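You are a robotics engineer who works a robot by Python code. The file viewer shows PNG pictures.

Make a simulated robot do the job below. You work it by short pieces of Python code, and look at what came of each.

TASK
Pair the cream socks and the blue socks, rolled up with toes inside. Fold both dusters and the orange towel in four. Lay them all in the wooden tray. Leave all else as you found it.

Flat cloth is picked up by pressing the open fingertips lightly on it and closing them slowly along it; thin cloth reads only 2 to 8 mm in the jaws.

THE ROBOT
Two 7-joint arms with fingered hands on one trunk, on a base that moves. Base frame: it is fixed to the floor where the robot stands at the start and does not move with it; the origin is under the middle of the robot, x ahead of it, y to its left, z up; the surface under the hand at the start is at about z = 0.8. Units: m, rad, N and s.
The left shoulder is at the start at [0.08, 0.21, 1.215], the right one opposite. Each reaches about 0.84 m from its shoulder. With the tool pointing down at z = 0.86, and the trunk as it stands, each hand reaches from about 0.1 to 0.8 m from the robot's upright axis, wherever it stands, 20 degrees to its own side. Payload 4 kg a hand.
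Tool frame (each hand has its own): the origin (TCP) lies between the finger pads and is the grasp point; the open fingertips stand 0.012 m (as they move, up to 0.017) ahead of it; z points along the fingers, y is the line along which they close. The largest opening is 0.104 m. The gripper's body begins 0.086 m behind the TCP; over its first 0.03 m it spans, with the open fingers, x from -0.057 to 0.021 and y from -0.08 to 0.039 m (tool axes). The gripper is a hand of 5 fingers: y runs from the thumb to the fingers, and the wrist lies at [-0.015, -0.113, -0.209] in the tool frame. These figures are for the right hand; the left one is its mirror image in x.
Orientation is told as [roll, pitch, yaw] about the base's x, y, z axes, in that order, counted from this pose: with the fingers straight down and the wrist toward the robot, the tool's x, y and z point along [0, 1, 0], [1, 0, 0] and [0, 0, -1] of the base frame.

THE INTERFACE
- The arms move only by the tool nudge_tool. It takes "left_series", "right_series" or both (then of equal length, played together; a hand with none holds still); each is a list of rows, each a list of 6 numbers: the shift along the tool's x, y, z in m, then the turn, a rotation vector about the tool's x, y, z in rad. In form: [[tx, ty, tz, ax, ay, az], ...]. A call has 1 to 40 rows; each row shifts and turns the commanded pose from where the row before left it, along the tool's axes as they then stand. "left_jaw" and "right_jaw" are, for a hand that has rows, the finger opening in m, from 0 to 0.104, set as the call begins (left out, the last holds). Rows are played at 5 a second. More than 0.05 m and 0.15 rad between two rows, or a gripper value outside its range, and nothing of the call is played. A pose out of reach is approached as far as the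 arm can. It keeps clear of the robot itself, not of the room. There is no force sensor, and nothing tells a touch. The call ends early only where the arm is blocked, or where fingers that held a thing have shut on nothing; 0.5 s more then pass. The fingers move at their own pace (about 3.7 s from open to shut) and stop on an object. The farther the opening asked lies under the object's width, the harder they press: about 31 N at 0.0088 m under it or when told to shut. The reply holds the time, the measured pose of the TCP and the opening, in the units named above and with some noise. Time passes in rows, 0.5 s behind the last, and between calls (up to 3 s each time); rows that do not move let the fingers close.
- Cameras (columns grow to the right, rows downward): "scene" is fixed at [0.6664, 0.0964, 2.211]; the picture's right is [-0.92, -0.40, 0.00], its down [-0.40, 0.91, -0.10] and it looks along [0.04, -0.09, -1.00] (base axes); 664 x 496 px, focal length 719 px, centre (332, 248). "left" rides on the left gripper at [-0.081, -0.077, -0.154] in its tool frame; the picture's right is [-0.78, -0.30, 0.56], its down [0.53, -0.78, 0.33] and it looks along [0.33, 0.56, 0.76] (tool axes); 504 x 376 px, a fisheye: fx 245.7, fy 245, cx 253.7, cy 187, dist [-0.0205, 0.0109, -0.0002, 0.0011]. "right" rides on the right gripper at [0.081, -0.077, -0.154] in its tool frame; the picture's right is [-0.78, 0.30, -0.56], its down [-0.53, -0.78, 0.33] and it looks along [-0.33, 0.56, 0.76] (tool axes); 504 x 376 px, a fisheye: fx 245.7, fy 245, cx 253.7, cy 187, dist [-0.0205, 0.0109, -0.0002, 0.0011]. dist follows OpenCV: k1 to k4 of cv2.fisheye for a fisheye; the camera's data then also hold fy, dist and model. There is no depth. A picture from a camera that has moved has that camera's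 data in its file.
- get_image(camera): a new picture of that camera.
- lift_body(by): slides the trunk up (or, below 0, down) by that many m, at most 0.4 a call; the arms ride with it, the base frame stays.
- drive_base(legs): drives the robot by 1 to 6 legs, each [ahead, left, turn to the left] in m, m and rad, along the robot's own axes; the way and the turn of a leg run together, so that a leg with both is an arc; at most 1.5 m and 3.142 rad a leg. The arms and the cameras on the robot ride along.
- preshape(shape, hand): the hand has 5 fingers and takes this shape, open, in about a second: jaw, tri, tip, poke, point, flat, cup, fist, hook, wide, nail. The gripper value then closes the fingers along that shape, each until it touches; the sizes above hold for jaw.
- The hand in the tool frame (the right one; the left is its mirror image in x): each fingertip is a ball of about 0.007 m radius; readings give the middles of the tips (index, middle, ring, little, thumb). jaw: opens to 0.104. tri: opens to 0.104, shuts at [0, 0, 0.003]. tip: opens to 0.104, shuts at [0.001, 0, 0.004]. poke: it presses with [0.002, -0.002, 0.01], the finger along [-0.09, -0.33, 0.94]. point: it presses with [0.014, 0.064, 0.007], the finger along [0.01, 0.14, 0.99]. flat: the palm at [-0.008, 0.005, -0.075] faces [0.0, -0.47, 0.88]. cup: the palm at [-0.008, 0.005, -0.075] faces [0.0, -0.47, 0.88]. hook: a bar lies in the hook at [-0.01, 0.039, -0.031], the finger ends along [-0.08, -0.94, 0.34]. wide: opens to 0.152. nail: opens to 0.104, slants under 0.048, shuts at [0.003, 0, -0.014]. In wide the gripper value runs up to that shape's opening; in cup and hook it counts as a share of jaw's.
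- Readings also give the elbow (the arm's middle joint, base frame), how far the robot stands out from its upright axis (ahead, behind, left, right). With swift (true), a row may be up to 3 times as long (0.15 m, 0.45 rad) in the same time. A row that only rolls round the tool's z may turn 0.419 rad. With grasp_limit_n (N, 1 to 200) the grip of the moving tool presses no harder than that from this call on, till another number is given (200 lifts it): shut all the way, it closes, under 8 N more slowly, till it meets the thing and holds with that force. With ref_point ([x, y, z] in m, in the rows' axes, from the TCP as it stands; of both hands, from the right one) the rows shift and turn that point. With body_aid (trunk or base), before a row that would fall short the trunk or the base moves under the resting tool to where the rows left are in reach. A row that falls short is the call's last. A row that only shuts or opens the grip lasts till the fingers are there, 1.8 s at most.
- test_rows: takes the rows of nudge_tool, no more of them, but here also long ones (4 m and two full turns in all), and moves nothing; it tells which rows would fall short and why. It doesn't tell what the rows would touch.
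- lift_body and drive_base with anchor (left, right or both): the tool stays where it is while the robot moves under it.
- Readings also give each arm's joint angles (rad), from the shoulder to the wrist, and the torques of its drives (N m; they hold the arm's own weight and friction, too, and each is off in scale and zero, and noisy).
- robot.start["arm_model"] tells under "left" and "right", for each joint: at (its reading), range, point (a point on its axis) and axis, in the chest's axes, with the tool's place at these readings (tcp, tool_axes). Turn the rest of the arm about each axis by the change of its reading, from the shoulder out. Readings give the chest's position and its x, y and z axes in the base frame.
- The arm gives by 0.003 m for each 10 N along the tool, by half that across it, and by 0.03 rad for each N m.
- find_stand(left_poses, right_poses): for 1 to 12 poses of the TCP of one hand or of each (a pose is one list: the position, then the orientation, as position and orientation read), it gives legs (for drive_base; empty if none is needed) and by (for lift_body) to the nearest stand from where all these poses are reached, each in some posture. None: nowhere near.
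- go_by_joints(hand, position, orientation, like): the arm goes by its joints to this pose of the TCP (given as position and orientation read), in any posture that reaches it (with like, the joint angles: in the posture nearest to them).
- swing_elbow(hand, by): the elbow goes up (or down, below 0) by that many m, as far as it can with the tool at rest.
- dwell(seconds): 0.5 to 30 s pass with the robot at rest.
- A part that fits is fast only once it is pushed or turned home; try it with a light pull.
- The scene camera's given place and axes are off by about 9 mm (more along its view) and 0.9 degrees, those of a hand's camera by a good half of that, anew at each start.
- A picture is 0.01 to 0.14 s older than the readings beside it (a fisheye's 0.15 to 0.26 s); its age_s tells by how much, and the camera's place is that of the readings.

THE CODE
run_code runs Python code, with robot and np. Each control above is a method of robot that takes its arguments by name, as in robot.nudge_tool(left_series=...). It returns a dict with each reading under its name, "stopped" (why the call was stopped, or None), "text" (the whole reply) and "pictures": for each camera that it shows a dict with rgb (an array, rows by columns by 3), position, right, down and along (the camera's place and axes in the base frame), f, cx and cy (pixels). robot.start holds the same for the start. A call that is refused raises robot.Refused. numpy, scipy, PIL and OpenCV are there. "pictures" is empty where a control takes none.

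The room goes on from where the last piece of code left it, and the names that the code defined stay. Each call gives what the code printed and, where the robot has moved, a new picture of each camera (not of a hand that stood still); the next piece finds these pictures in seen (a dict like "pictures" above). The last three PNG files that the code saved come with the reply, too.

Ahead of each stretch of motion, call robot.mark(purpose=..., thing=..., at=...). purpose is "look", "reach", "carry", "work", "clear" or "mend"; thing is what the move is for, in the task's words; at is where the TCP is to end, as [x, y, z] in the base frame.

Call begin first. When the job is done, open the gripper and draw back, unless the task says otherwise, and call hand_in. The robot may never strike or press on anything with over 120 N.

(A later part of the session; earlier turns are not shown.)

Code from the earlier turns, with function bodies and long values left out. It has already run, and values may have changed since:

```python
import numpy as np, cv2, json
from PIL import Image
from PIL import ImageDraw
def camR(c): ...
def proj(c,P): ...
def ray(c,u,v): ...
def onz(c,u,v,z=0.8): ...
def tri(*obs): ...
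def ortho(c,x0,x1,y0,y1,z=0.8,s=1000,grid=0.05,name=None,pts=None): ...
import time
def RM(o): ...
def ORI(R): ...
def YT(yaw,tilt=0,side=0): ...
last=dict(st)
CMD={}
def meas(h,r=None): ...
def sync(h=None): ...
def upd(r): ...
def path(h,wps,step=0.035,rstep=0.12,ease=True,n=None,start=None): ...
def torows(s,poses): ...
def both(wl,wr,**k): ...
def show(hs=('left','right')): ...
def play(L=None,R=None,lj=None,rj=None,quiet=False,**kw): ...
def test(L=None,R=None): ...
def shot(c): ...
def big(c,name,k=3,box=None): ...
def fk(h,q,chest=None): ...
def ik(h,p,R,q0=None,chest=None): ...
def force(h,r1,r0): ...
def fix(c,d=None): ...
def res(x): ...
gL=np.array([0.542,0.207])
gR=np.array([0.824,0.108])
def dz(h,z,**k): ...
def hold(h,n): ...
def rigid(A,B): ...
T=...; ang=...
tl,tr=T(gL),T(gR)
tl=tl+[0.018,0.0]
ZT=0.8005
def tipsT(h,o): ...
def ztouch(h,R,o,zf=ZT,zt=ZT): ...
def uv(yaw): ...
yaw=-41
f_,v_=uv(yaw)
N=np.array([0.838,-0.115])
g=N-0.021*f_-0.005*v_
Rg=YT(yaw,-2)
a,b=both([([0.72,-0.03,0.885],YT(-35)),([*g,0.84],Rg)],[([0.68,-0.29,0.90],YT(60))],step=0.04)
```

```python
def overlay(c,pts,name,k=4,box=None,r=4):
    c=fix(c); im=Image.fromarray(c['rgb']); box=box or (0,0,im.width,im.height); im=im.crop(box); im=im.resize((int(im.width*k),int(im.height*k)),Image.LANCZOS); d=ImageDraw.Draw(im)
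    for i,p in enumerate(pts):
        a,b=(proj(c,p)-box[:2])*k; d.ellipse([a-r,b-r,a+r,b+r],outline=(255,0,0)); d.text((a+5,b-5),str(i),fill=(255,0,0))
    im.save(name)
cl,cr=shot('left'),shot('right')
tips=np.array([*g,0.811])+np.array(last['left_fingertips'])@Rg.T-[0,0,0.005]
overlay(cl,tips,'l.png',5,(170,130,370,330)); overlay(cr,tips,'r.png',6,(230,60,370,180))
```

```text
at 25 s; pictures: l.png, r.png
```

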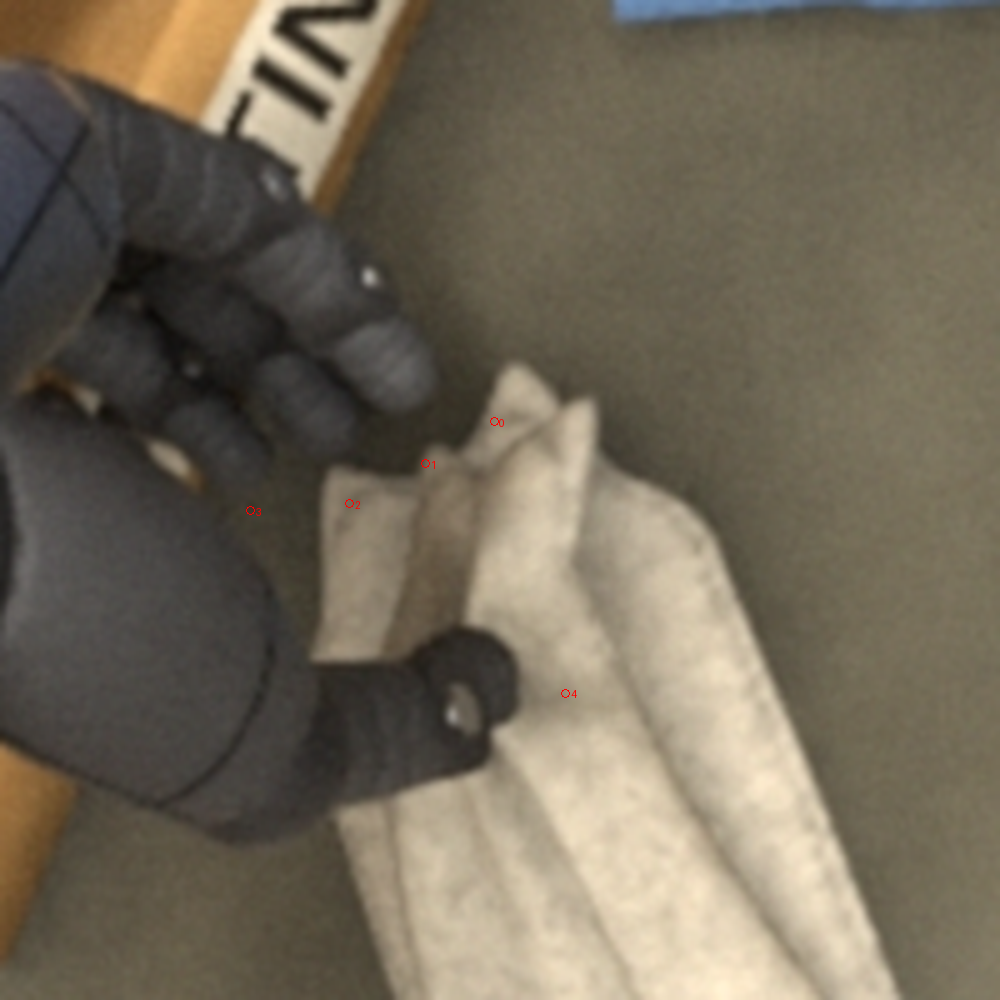

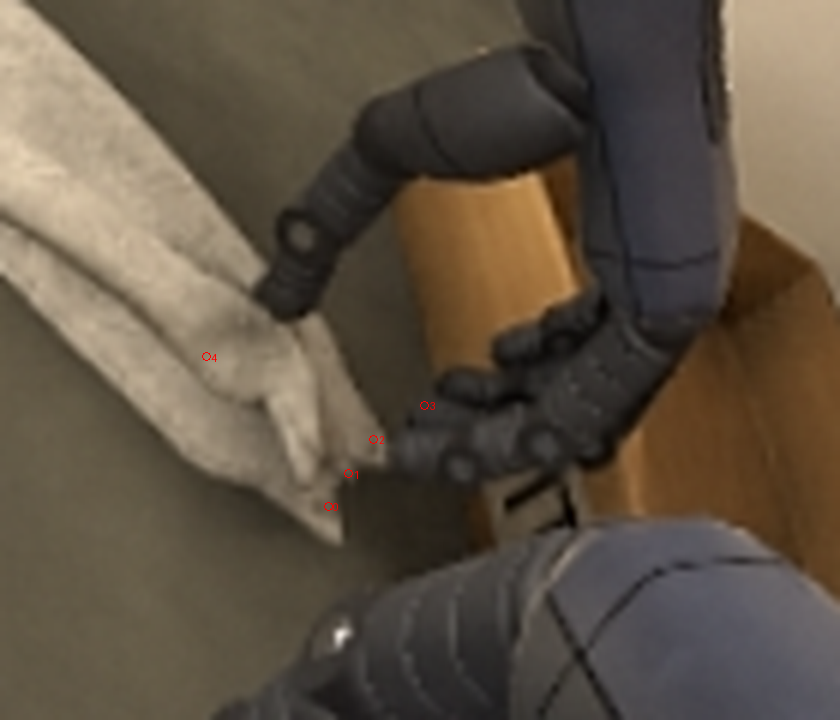

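```python
import io,contextlib
def play(L=None,R=None,lj=None,rj=None,quiet=False,**kw):
    n=len(L or R); t0=time.time()
    for i in range(0,n,40):
        a=dict(kw)
        for h,P,j in (('left',L,lj),('right',R,rj)):
            if P:
                a[h+'_series']=torows(CMD[h],P[i:i+40])
                if j is not None: a[h+'_jaw']=float(j)
        r=upd(robot.nudge_tool(**a))
        for h,P in (('left',L),('right',R)):
            if P: CMD[h]=P[min(i+40,n)-1]
        if r['stopped']:
            print('STOPPED',r['stopped']); break
    extra=[l for l in r['text'].split('\n') if not l.startswith(('left_','right_','time','trunk travel','robot x','stands out','chest','left joints allow','right joints allow'))]
    if extra: print('TEXT',extra)
    if not quiet:
        print('t',r['time'],'rows',n,'wall %.0f'%(time.time()-t0)); show([h for h,P in (('left',L),('right',R)) if P])
    return r
def around(c,P,name,half=90,k=5):
    u,v=proj(fix(c),np.array(P)); u=int(np.clip(u,half,c['rgb'].shape[1]-half)); v=int(np.clip(v,half,c['rgb'].shape[0]-half)); box=(u-half,v-half,u+half,v+half)
    im=Image.fromarray(c['rgb']).crop(box).resize((2*half*k,2*half*k),Image.LANCZOS)
    if name: im.save(name)
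    return im
def views(P,name='v.png',half=80,k=4):
    cs=[shot(c) for c in ('left','right','scene')]
    ims=[around(c,P,None,half,k) for c in cs]; I=Image.new('RGB',(ims[0].width*3,ims[0].height))
    for i,m in enumerate(ims): I.paste(m,(i*m.width,0))
    I.save(name); return cs
r=play(L=path('left',[([*g,0.8105],Rg)],step=0.01))
g2=g-0.013*f_
r=play(L=path('left',[([*g2,0.8105],Rg)],n=7,ease=False),lj=0)
print(r['left_fingertips'])
views([*g2,0.81]);
```

```text
t 26.6 rows 5 wall 10
l p [ 0.8191 -0.1056  0.8136] err mm [ 0.2 -0.6  3.1] rot err [ 0.2  0.  -0.1] open 0.0378 elbow [0.555, 0.205, 1.054] 
   q [-0.089, 1.03, -1.18, 0.799, 0.843, -0.838, 0.138] tau [-0.28, 12.13, 1.86, 2.18, 0.18, 0.33, -0.22]
t 28.4 rows 7 wall 16
l p [ 0.81   -0.0982  0.8143] err mm [ 0.9 -1.7  3.8] rot err [ 0.1 -0.1 -0.2] open 0.0 elbow [0.553, 0.22, 1.051] 
   q [-0.033, 1.014, -1.222, 0.881, 0.827, -0.853, 0.178] tau [0.88, 10.4, 1.32, 2.21, -0.07, -0.27, -0.18]
[[-0.0057, 0.0035, 0.0044], [0.011, 0.0029, 0.0059], [0.0282, 0.0008, 0.0014], [0.0423, 0.0032, -0.0115], [0.0006, -0.0162, 0.0024]]
at 29 s; pictures: scene, left, v.png
```

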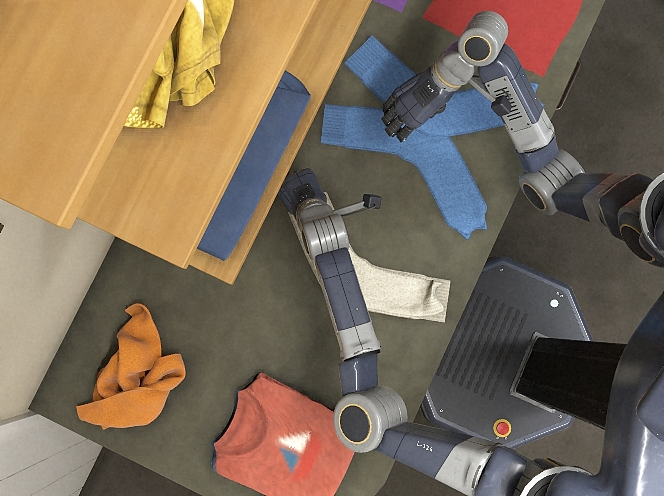

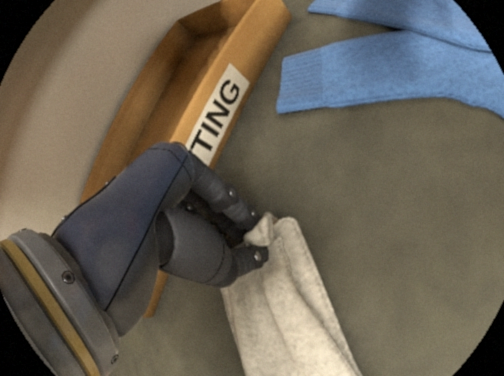

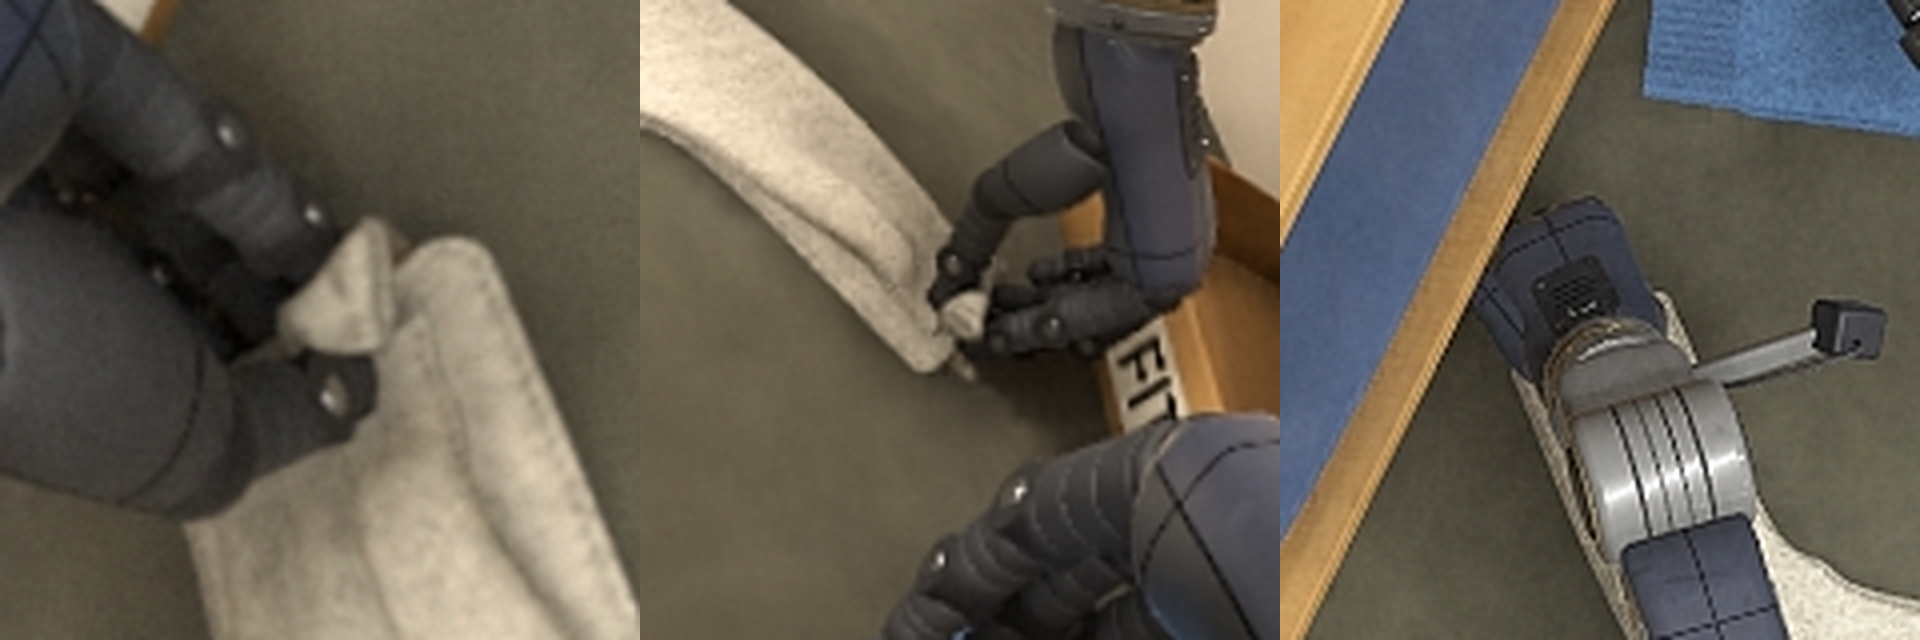

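```python
robot.mark(purpose='work',thing='cream socks: roll up from the toes',at=[*(g2-0.07*f_),0.83])
def sp(s,z): return [*(g2-s*f_),z]
P=path('left',[(sp(0.004,0.830),YT(yaw,3)),(sp(0.02,0.848),YT(yaw,14)),(sp(0.04,0.853),YT(yaw,25))],step=0.012,rstep=0.08)
test(L=P)
r=play(L=P)
print(r['left_fingertips'])
views(sp(0.04,0.83));
```

```text
['every row is in reach', 'left fingertips at the last pose, as now bent (base frame): [[0.777, -0.077, 0.851], [0.788, -0.064, 0.851], [0.796, -0.049, 0.852], [0.803, -0.035, 0.865], [0.77, -0.062, 0.844]]']
t 31.7 rows 9 wall 29
l p [ 0.7777 -0.0697  0.8528] err mm [-1.2  0.5 -0.2] rot err [ 0.1  0.1 -0. ] open 0.0 elbow [0.453, 0.301, 0.973] 
   q [0.433, 0.646, -1.328, 1.421, 0.374, -0.531, 0.283] tau [-0.01, 8.41, 3.52, 5.02, -0.11, 1.11, -0.09]
[[-0.0057, 0.0035, 0.0044], [0.0107, 0.0057, 0.006], [0.0277, -0.0006, 0.0011], [0.0425, 0.0022, -0.0118], [0.001, -0.0101, 0.0018]]
at 32 s; pictures: scene, left, v.png
```

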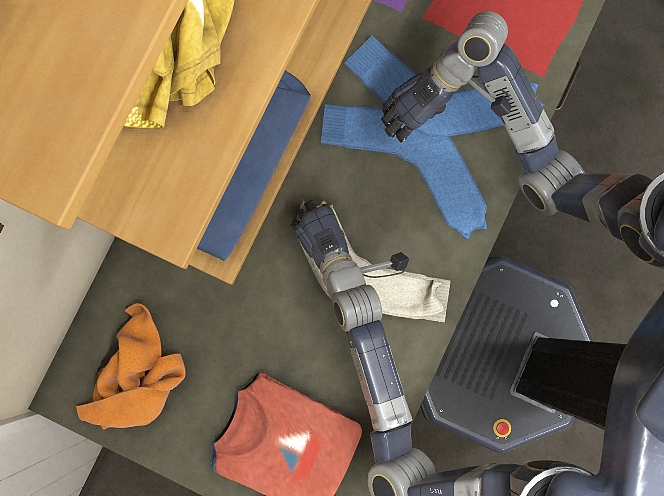

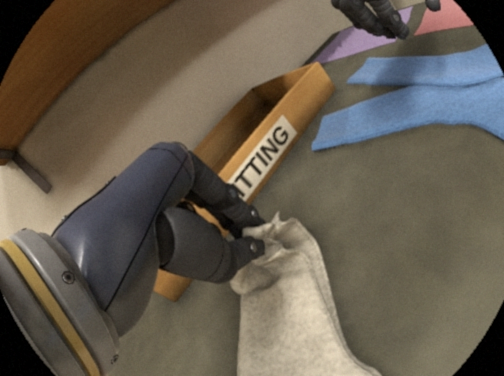

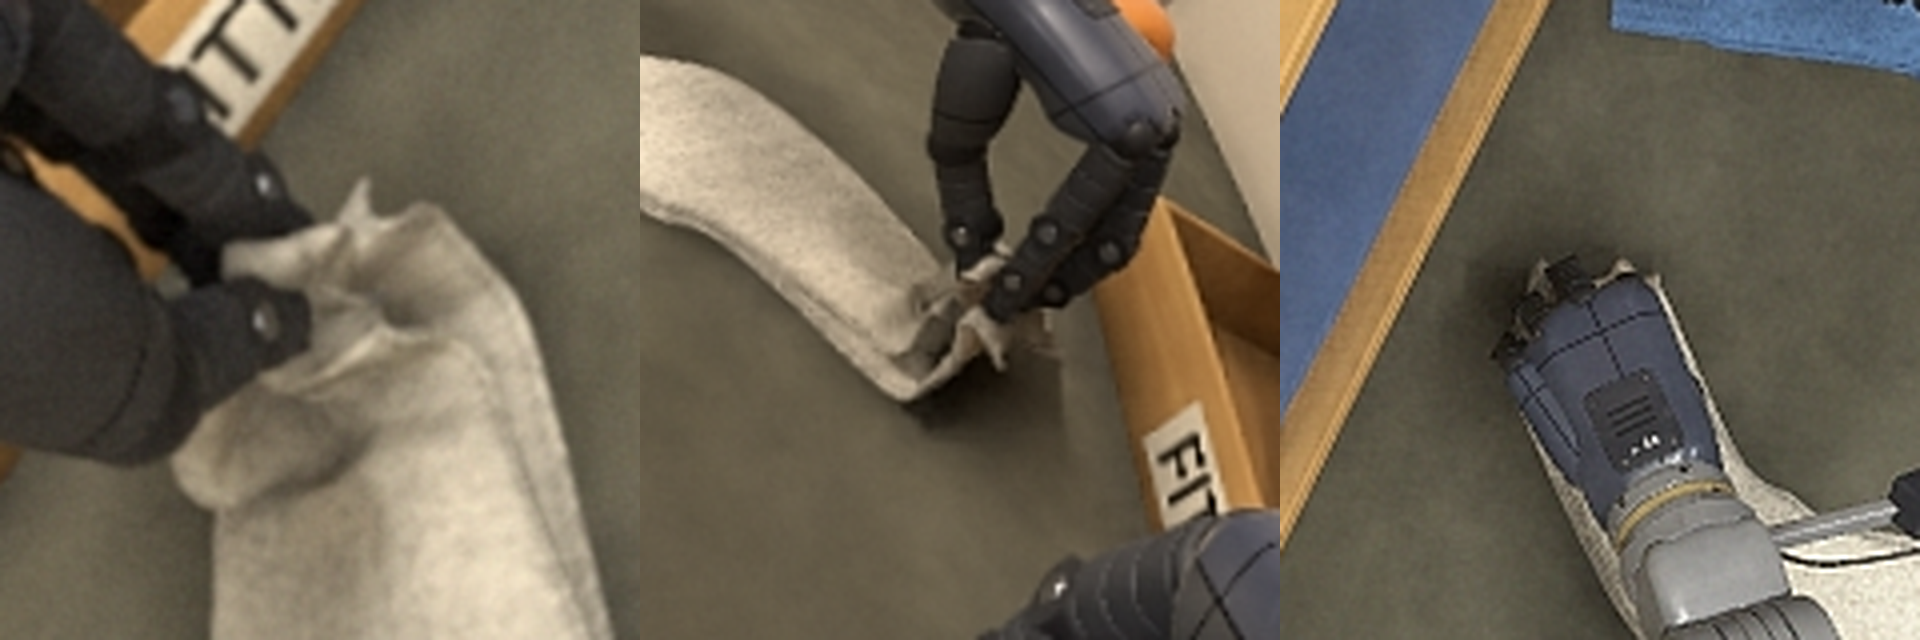

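```python
P=path('left',[(sp(0.062,0.846),YT(yaw,35)),(sp(0.078,0.828),YT(yaw,42))],step=0.012,rstep=0.08)
r=play(L=P)
print(r['left_fingertips'])
cs=views(sp(0.06,0.82)); big(cs[1],'r.png',2)
```

```text
t 33.3 rows 7 wall 14
l p [ 0.7492 -0.0445  0.8284] err mm [-1.   0.8  0.4] rot err [0.  0.  0.2] open 0.0 elbow [0.367, 0.316, 0.942] 
   q [0.853, 0.421, -1.639, 1.414, 0.307, -0.019, 0.119] tau [-0.01, 5.36, 2.28, 5.43, 0.15, 1.0, -0.09]
[[-0.0057, 0.0035, 0.0044], [0.0107, 0.0057, 0.006], [0.0277, -0.0006, 0.0011], [0.0425, 0.0022, -0.0118], [0.001, -0.0101, 0.0018]]
at 33 s; pictures: scene, left, v.png, r.png
```

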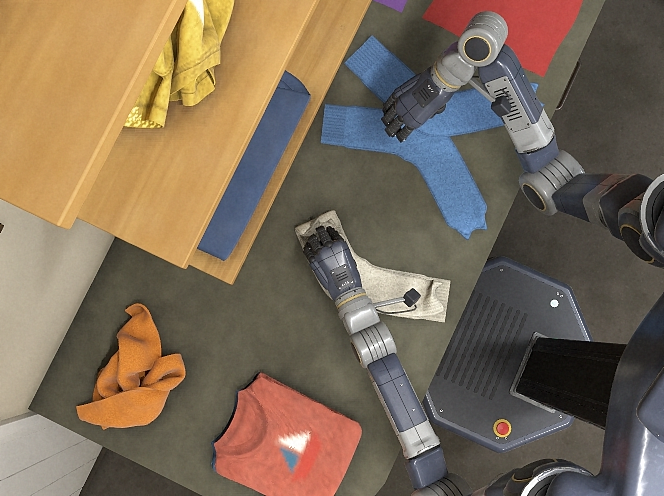

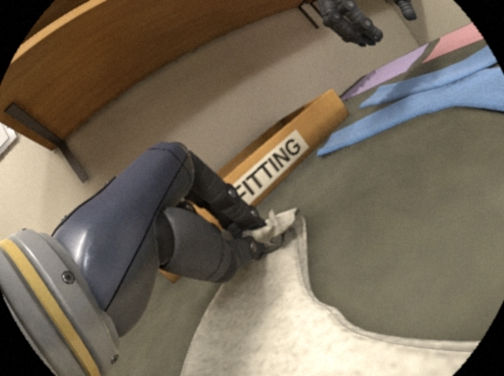

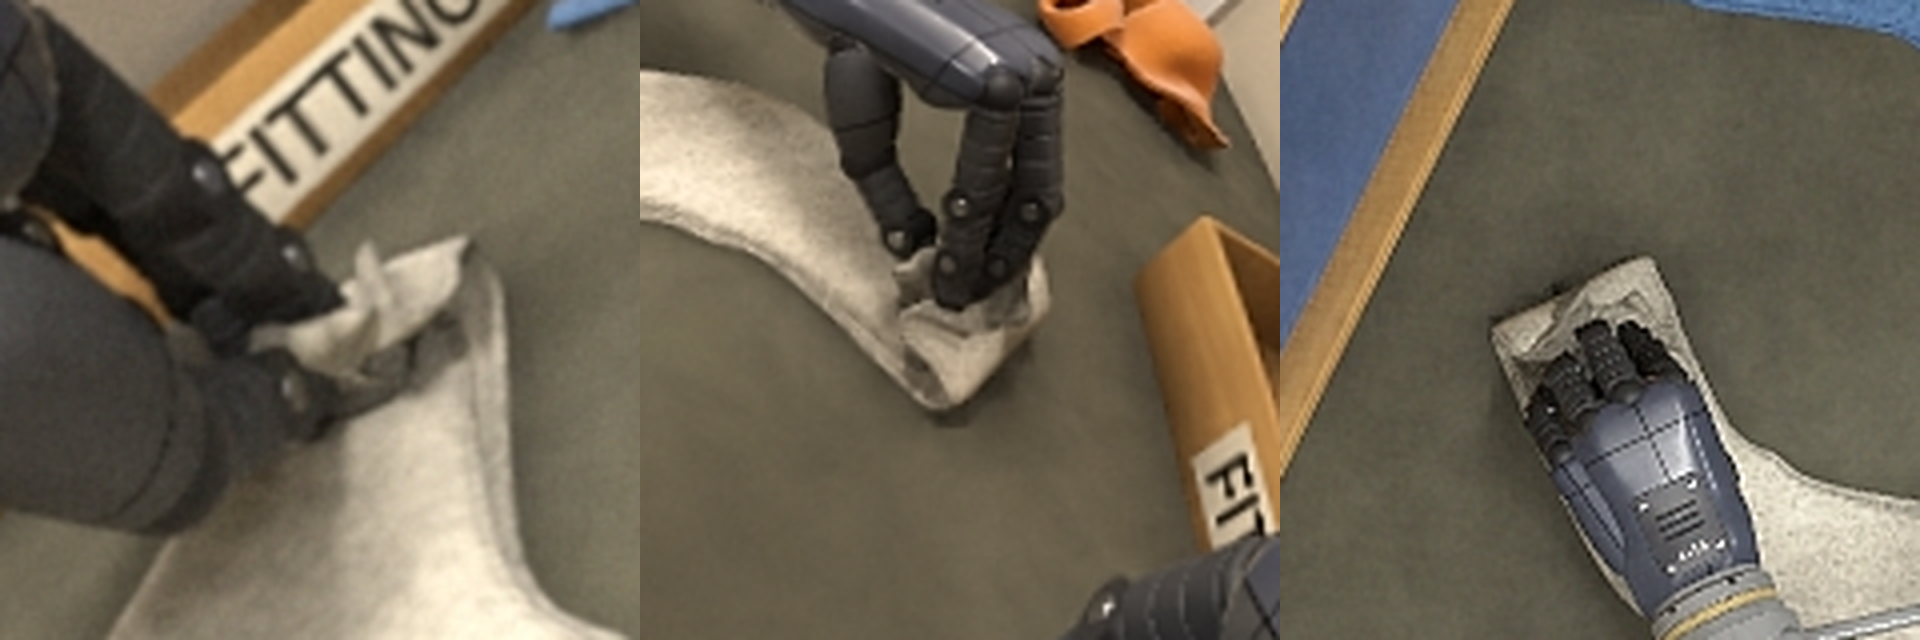

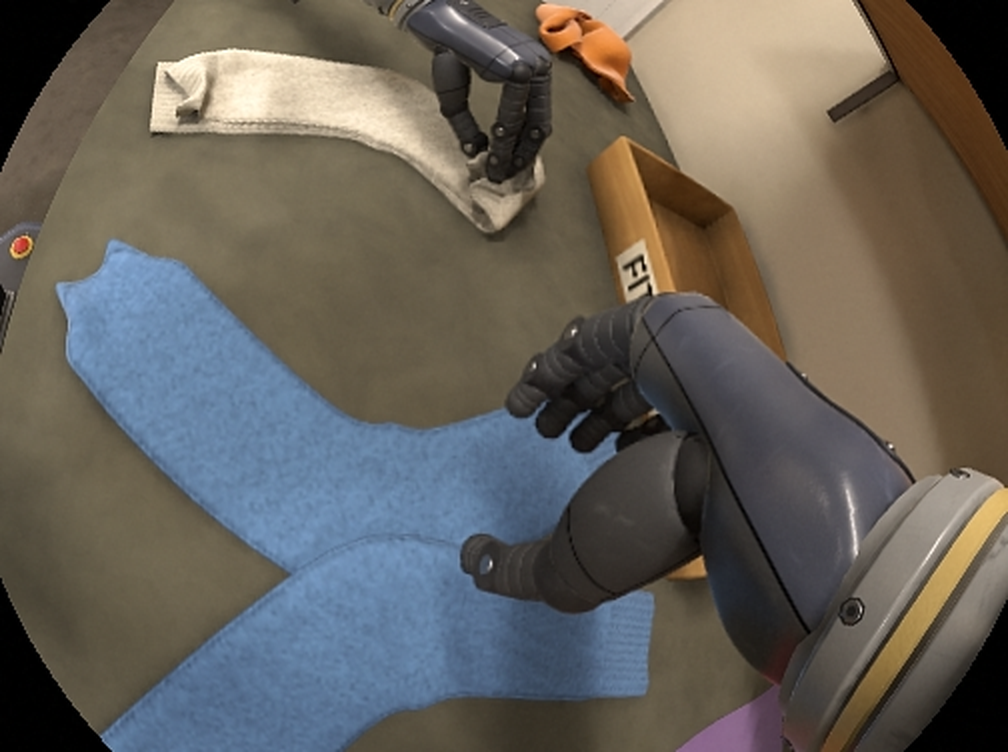

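```python
ortho(fix(cs[2]),0.6,0.9,-0.2,0.1,z=0.812,s=3000,grid=0.02,name='o.png')
r=play(L=path('left',[(sp(0.086,0.828),YT(yaw,33)),(sp(0.088,0.835),YT(yaw,26))],n=5,ease=False),lj=0.036,quiet=True)
r=play(L=path('left',[(sp(0.08,0.858),YT(yaw,15)),(sp(0.04,0.862),YT(yaw,0))],step=0.02),lj=0.036)
cs=views(sp(0.06,0.82))
```

```text
t 36.6 rows 6 wall 10
l p [ 0.7778 -0.0698  0.8617] err mm [-1.1  0.4 -0.3] rot err [ 0.2  0.  -0.1] open 0.0367 elbow [0.539, 0.269, 1.041] 
   q [0.166, 0.974, -1.25, 1.239, 0.733, -1.011, 0.278] tau [0.93, 11.72, 4.2, 3.62, -0.12, 0.82, -0.18]
at 37 s; pictures: scene, left, o.png, v.png
```

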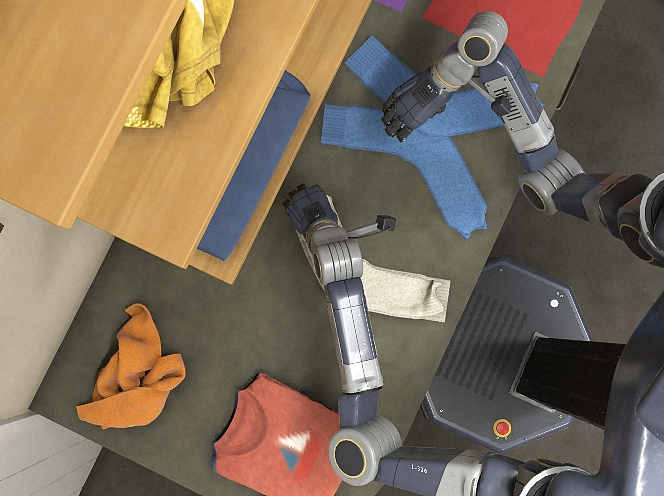

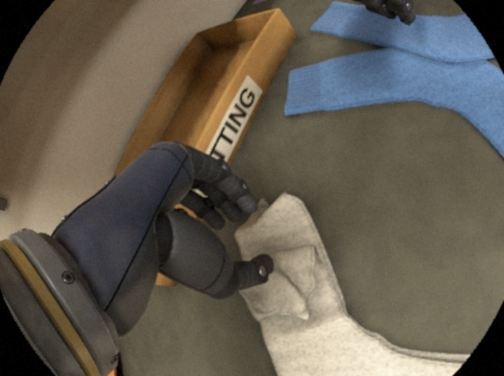

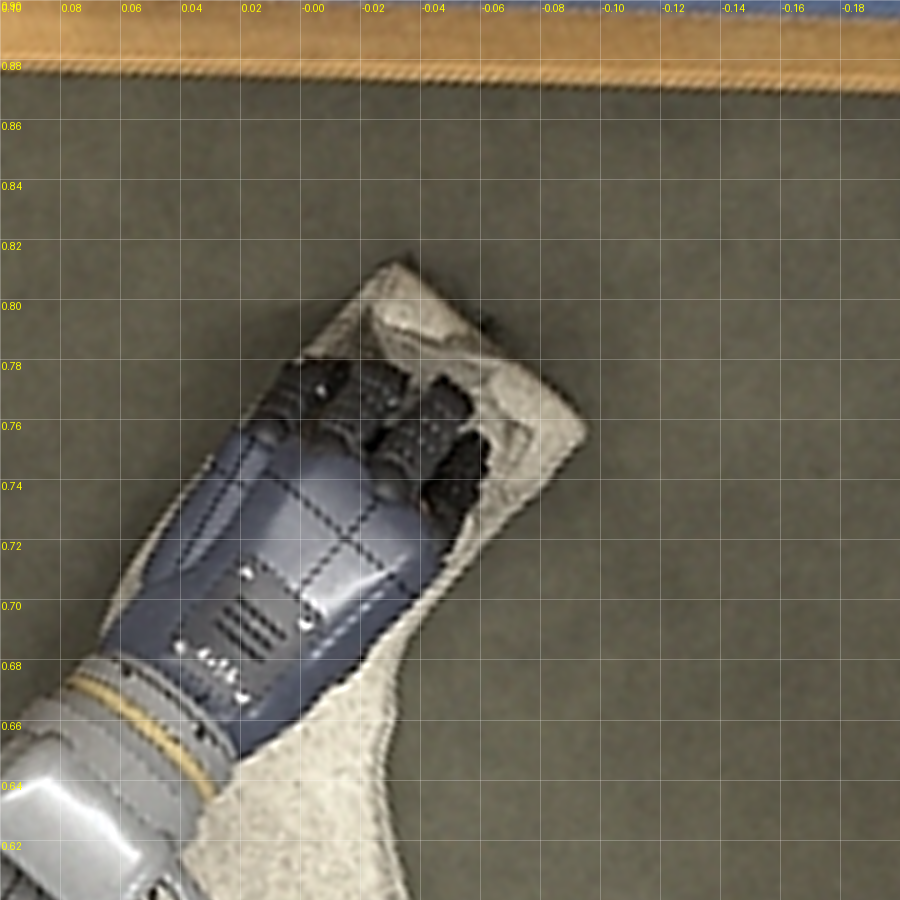

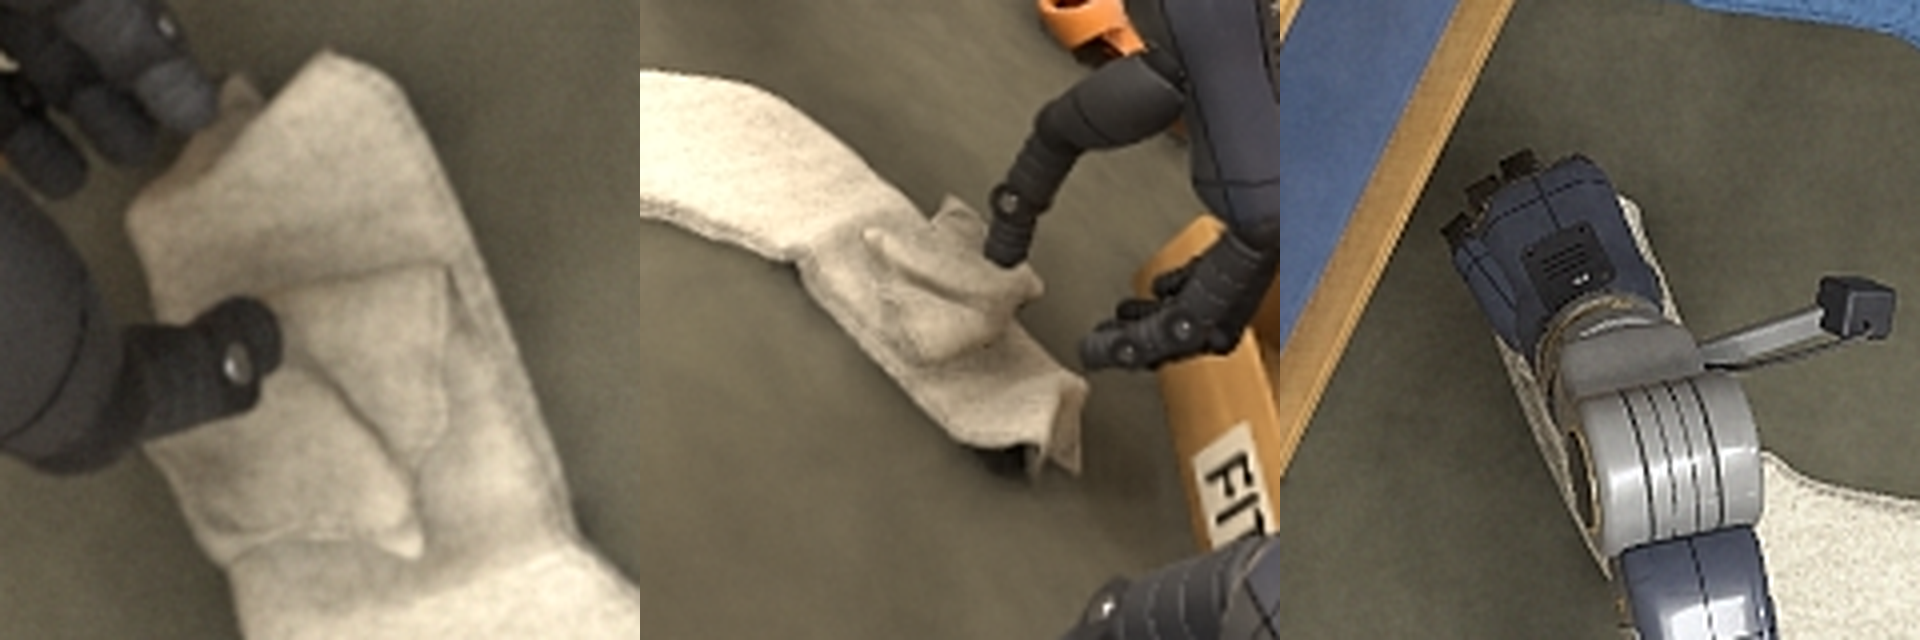

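```python
ortho(fix(cs[0]),0.64,0.88,-0.16,0.08,z=0.812,s=3500,grid=0.02,name='o1.png')
ortho(fix(cs[1]),0.64,0.88,-0.16,0.08,z=0.812,s=3500,grid=0.02,name='o2.png')
around(cs[1],sp(0.05,0.81),'r.png',55,9)
```

```text
at 37 s; pictures: o1.png, o2.png, r.png
```

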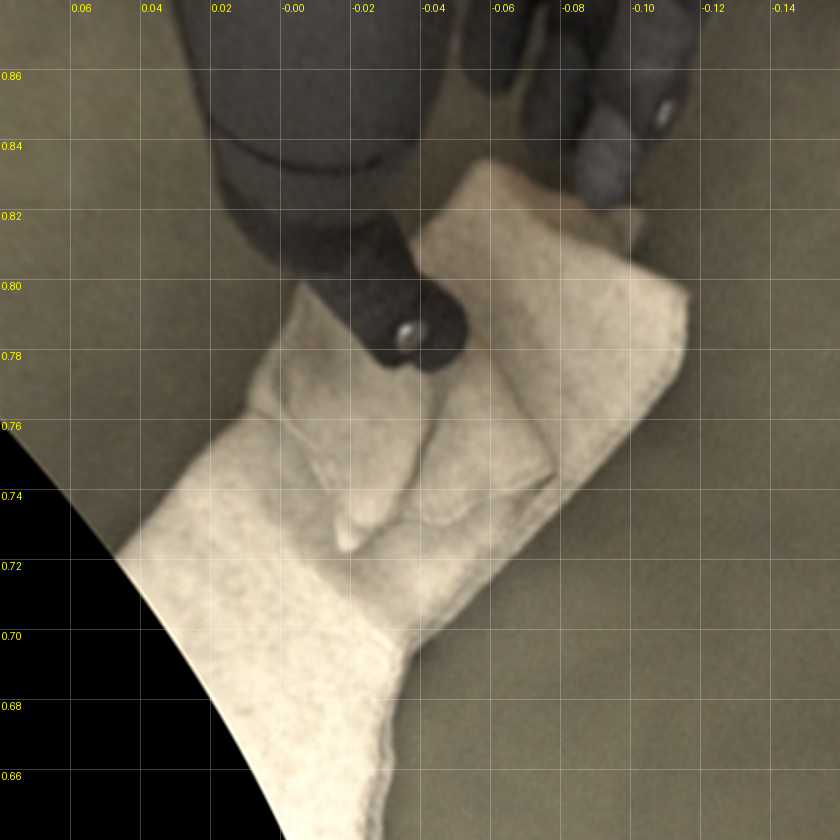

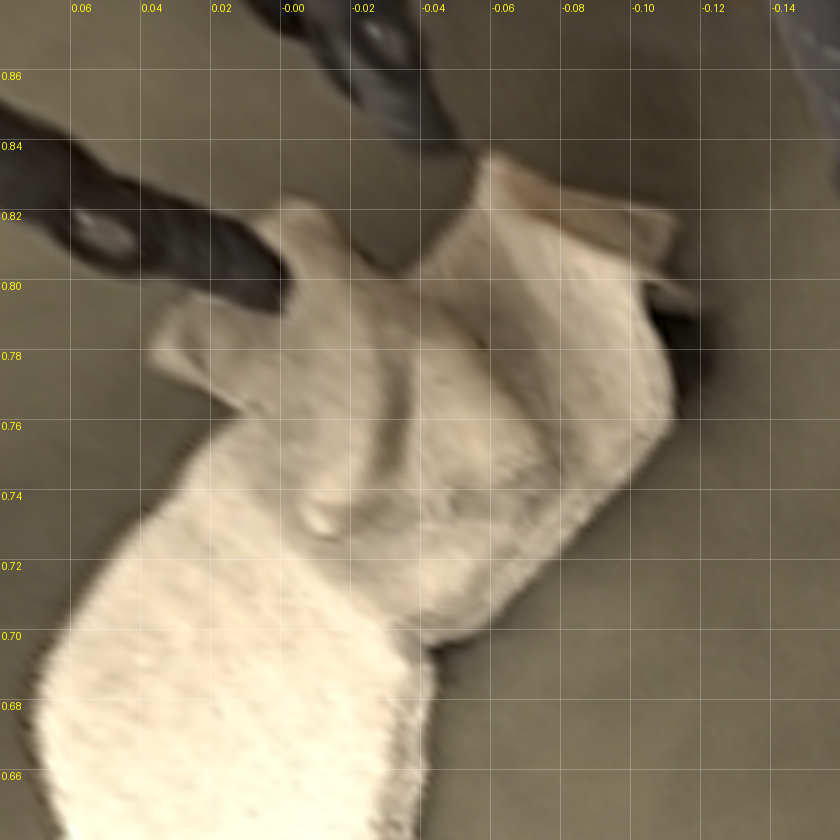

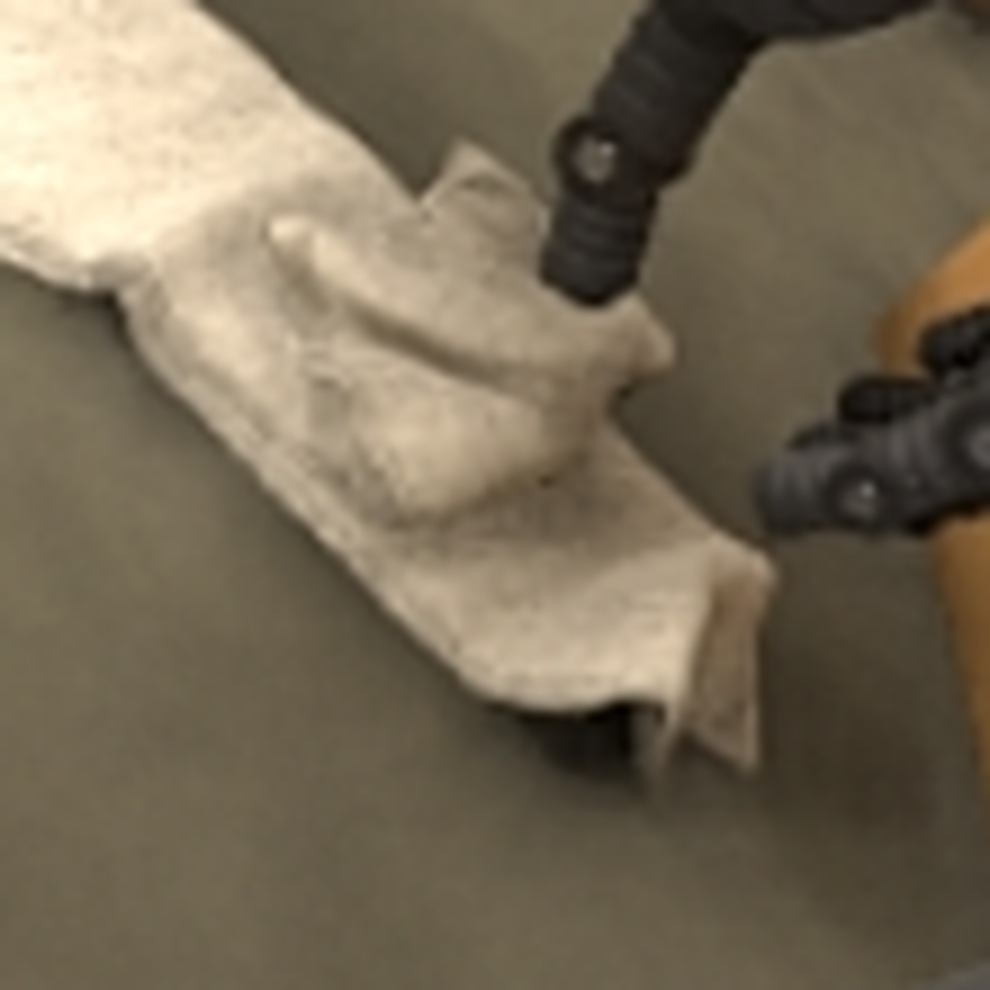

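```python
robot.mark(purpose='mend',thing='toe of the lower cream sock',at=sp(0.11,0.83))
g2=g2+0.002*v_
r=play(L=path('left',[(sp(0.002,0.842),YT(yaw,-2)),(sp(0.0,0.8105),YT(yaw,-2),0.01)],step=0.02),lj=0.03,quiet=True)
r=play(L=hold('left',5),lj=0)
print(r['left_fingertips'])
P=path('left',[(sp(0.006,0.835),YT(yaw,3)),(sp(0.028,0.858),YT(yaw,14)),(sp(0.06,0.866),YT(yaw,25)),(sp(0.095,0.855),YT(yaw,35)),(sp(0.112,0.83),YT(yaw,42))],step=0.015,rstep=0.08)
r=play(L=P)
cs=views(sp(0.08,0.82))
```

```text
t 41.2 rows 5 wall 27
l p [ 0.8103 -0.0941  0.8125] err mm [-0.1  0.9  2. ] rot err [ 0.2 -0.2 -0. ] open 0.0 elbow [0.551, 0.222, 1.048] 
   q [-0.026, 1.005, -1.216, 0.887, 0.815, -0.852, 0.175] tau [0.01, 11.46, 2.08, 2.97, 0.13, 0.47, -0.12]
[[-0.0066, 0.0046, 0.0046], [0.0055, 0.0045, 0.0034], [0.0279, -0.0001, 0.0002], [0.0421, 0.0019, -0.0118], [-0.0006, -0.0095, 0.0037]]
t 44.1 rows 13 wall 34
l p [ 0.7251 -0.0205  0.8301] err mm [-0.7  1.   0.1] rot err [-0.1  0.1  0. ] open 0.0 elbow [0.344, 0.34, 0.948] 
   q [1.112, 0.45, -1.88, 1.511, 0.384, -0.003, 0.052] tau [-0.04, 4.29, 2.25, 5.8, 0.16, 0.98, -0.1]
at 44 s; pictures: scene, left, v.png
```

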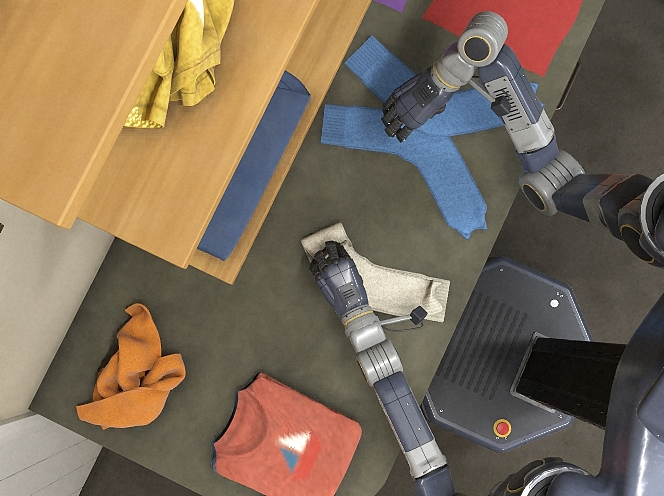

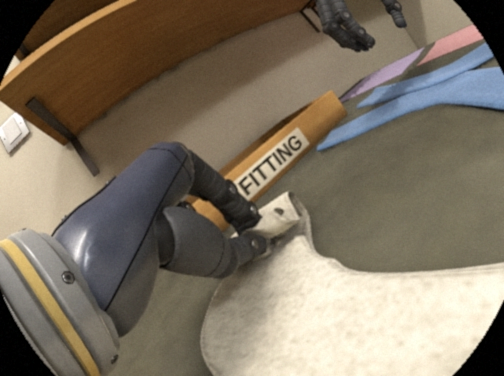

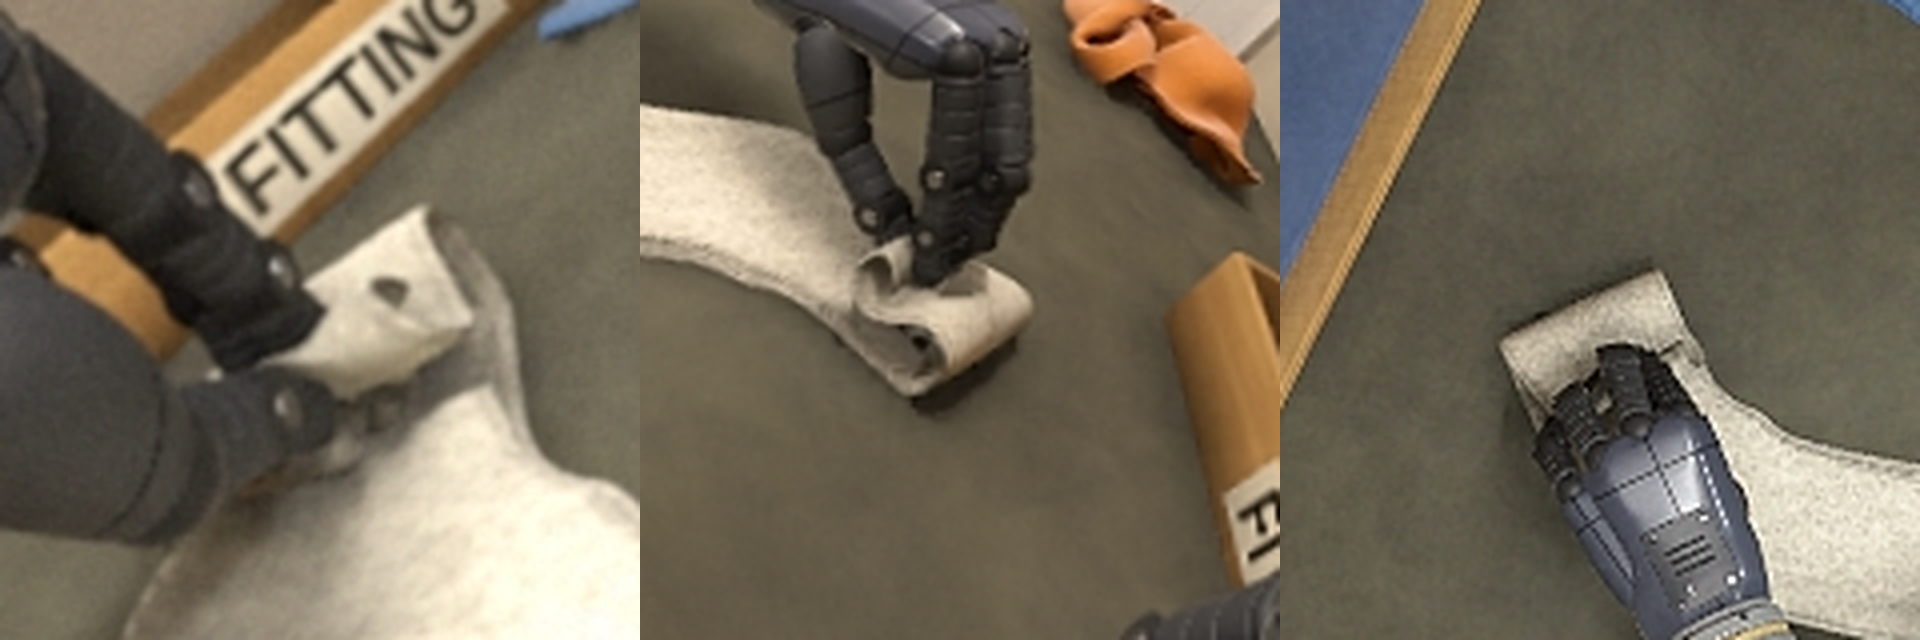

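```python
r=play(L=path('left',[(sp(0.125,0.825),YT(yaw,24))],n=4,ease=False)+[],lj=0.024,quiet=True)
r=play(L=path('left',[(sp(0.145,0.825),YT(yaw,16)),(sp(0.155,0.84),YT(yaw,12)),(sp(0.135,0.872),YT(yaw,6),0.02)],step=0.009),lj=0.024)
cs=views(sp(0.09,0.82))
ortho(fix(cs[0]),0.62,0.86,-0.14,0.10,z=0.82,s=3500,grid=0.02,name='o1.png')
```

```text
t 48.4 rows 9 wall 18
l p [ 0.7074 -0.0052  0.8722] err mm [-1.1  1.2  0.2] rot err [ 0.2 -0.2  0. ] open 0.0238 elbow [0.457, 0.341, 0.995] 
   q [0.602, 0.754, -1.424, 1.712, 0.567, -1.045, 0.278] tau [0.37, 8.46, 3.75, 3.89, -0.04, 0.89, -0.18]
at 49 s; pictures: scene, left, v.png, o1.png
```

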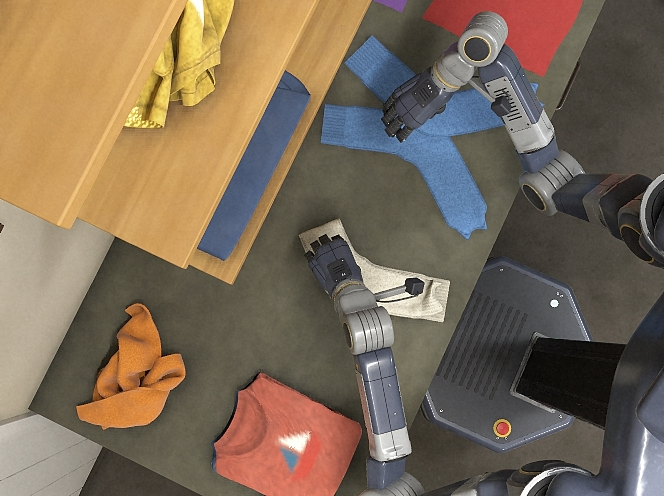

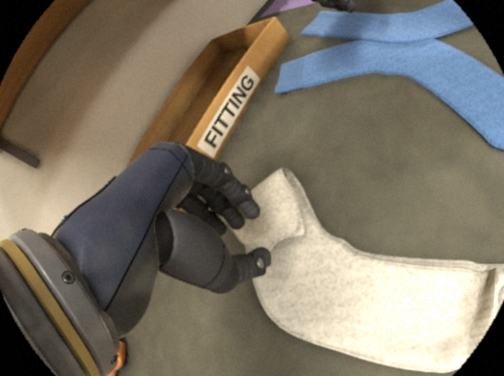

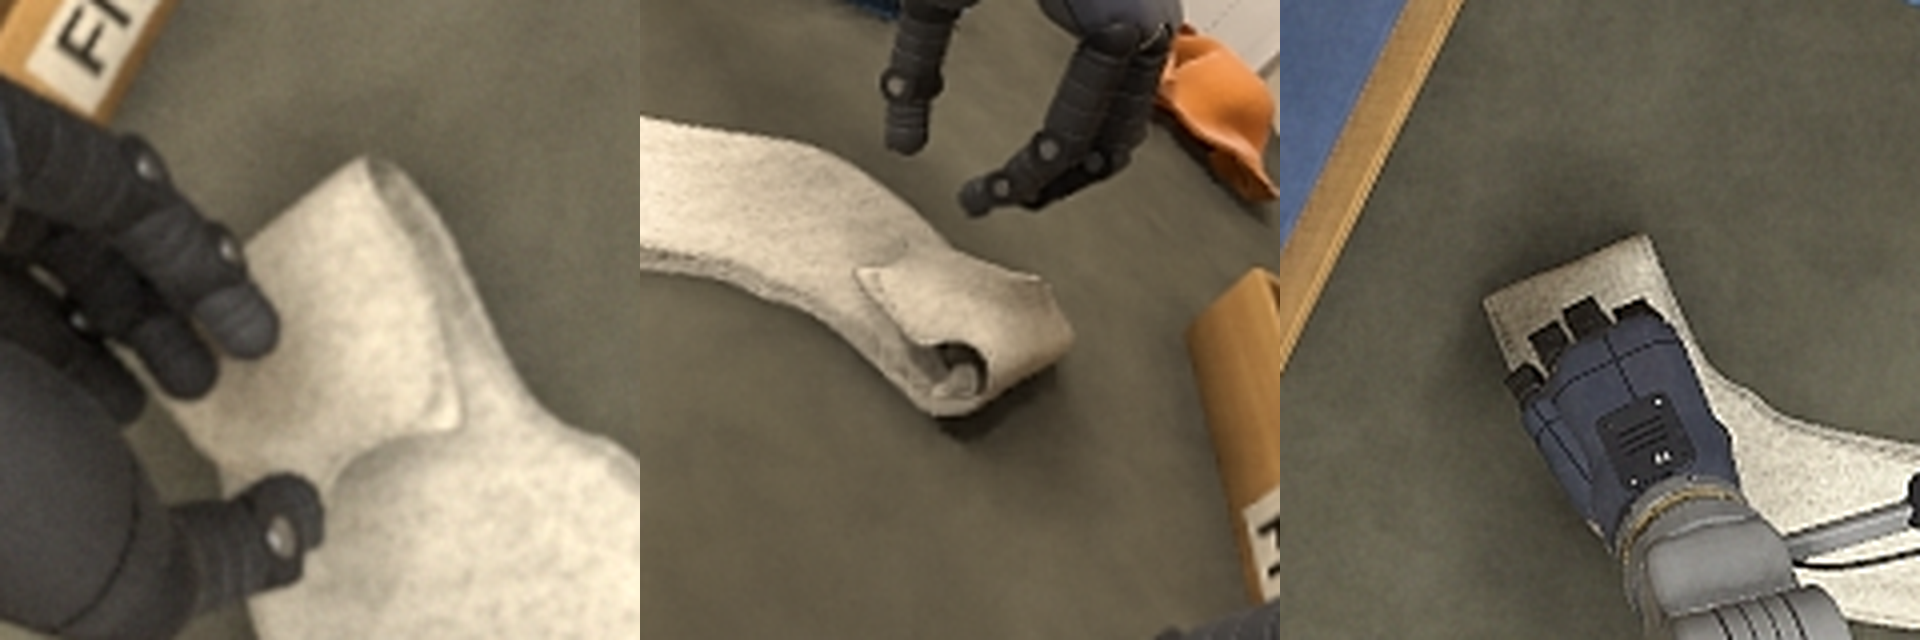

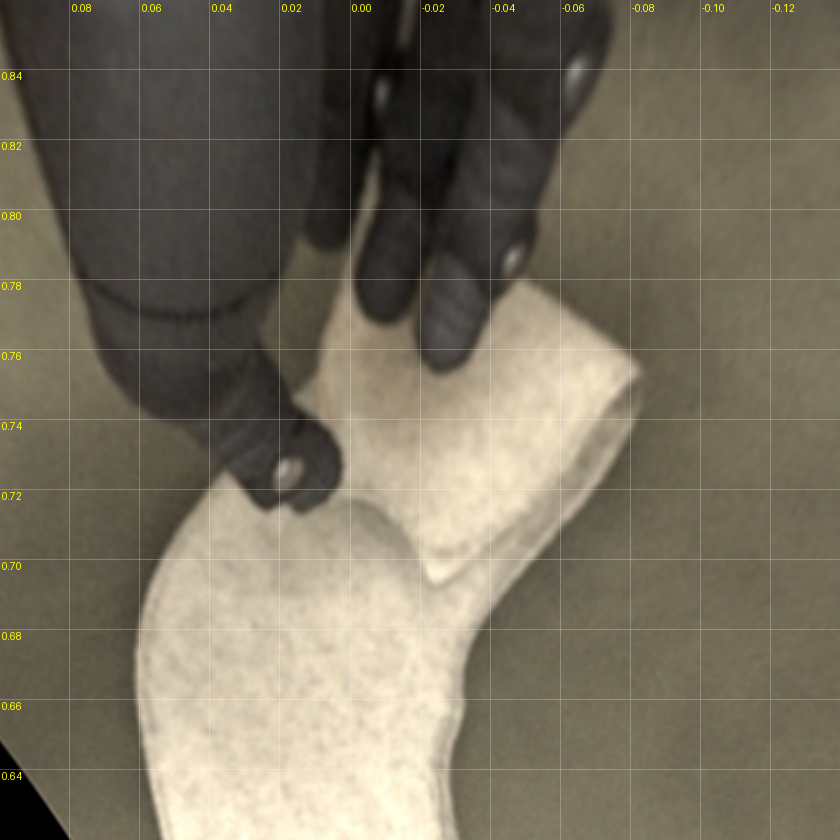

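```python
sc=fix(cs[2]); u0,v0=proj(sc,np.array(sp(0.09,0.82))).astype(int)-80
print([onz(sc,u0+(a-1280)/4,v0+b/4,0.817).round(3) for a,b in ((1484,300),(1648,236))])
E=np.array([0.778,-0.050]); yaw=-38; f_,v_=uv(yaw)
g=E-0.010*f_-0.006*v_
robot.mark(purpose='work',thing='cream socks: roll up',at=[0.66,0.005,0.83])
Rg=YT(yaw,-2)
r=play(L=path('left',[([*(g+0.002*f_),0.858],Rg),([*g,0.8115],Rg,0.012)],step=0.025),lj=0.03)
cs=views([*g,0.82],'v0.png')
g2=g-0.009*f_
r=play(L=path('left',[([*g2,0.8115],Rg)],n=5,ease=False),lj=0)
print(r['left_fingertips'])
cs=views([*g,0.82])
```

```text
[array([ 0.799, -0.022,  0.817]), array([ 0.739, -0.084,  0.817])]
t 50.8 rows 9 wall 17
l p [ 0.7656 -0.0485  0.8177] err mm [-0.8  0.1  6.2] rot err [ 0.1  0.1 -0.2] open 0.031 elbow [0.52, 0.277, 1.021] 
   q [0.215, 0.885, -1.29, 1.229, 0.663, -0.974, 0.309] tau [0.34, 8.0, 1.12, 0.23, -0.15, -0.21, -0.28]
t 52.3 rows 5 wall 18
l p [ 0.7604 -0.0445  0.8172] err mm [ 1.1 -1.5  5.7] rot err [-0.1 -0.1 -0.2] open 0.0086 elbow [0.515, 0.283, 1.017] 
   q [0.244, 0.866, -1.299, 1.269, 0.644, -0.981, 0.312] tau [0.96, 6.13, 0.25, 1.09, 0.16, -0.97, -0.25]
[[-0.0061, 0.0051, 0.0049], [0.0106, 0.0057, 0.004], [0.0281, 0.0013, 0.0], [0.0418, 0.003, -0.0115], [-0.0006, -0.0187, 0.0016]]
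at 52 s; pictures: scene, left, v0.png, v.png
```

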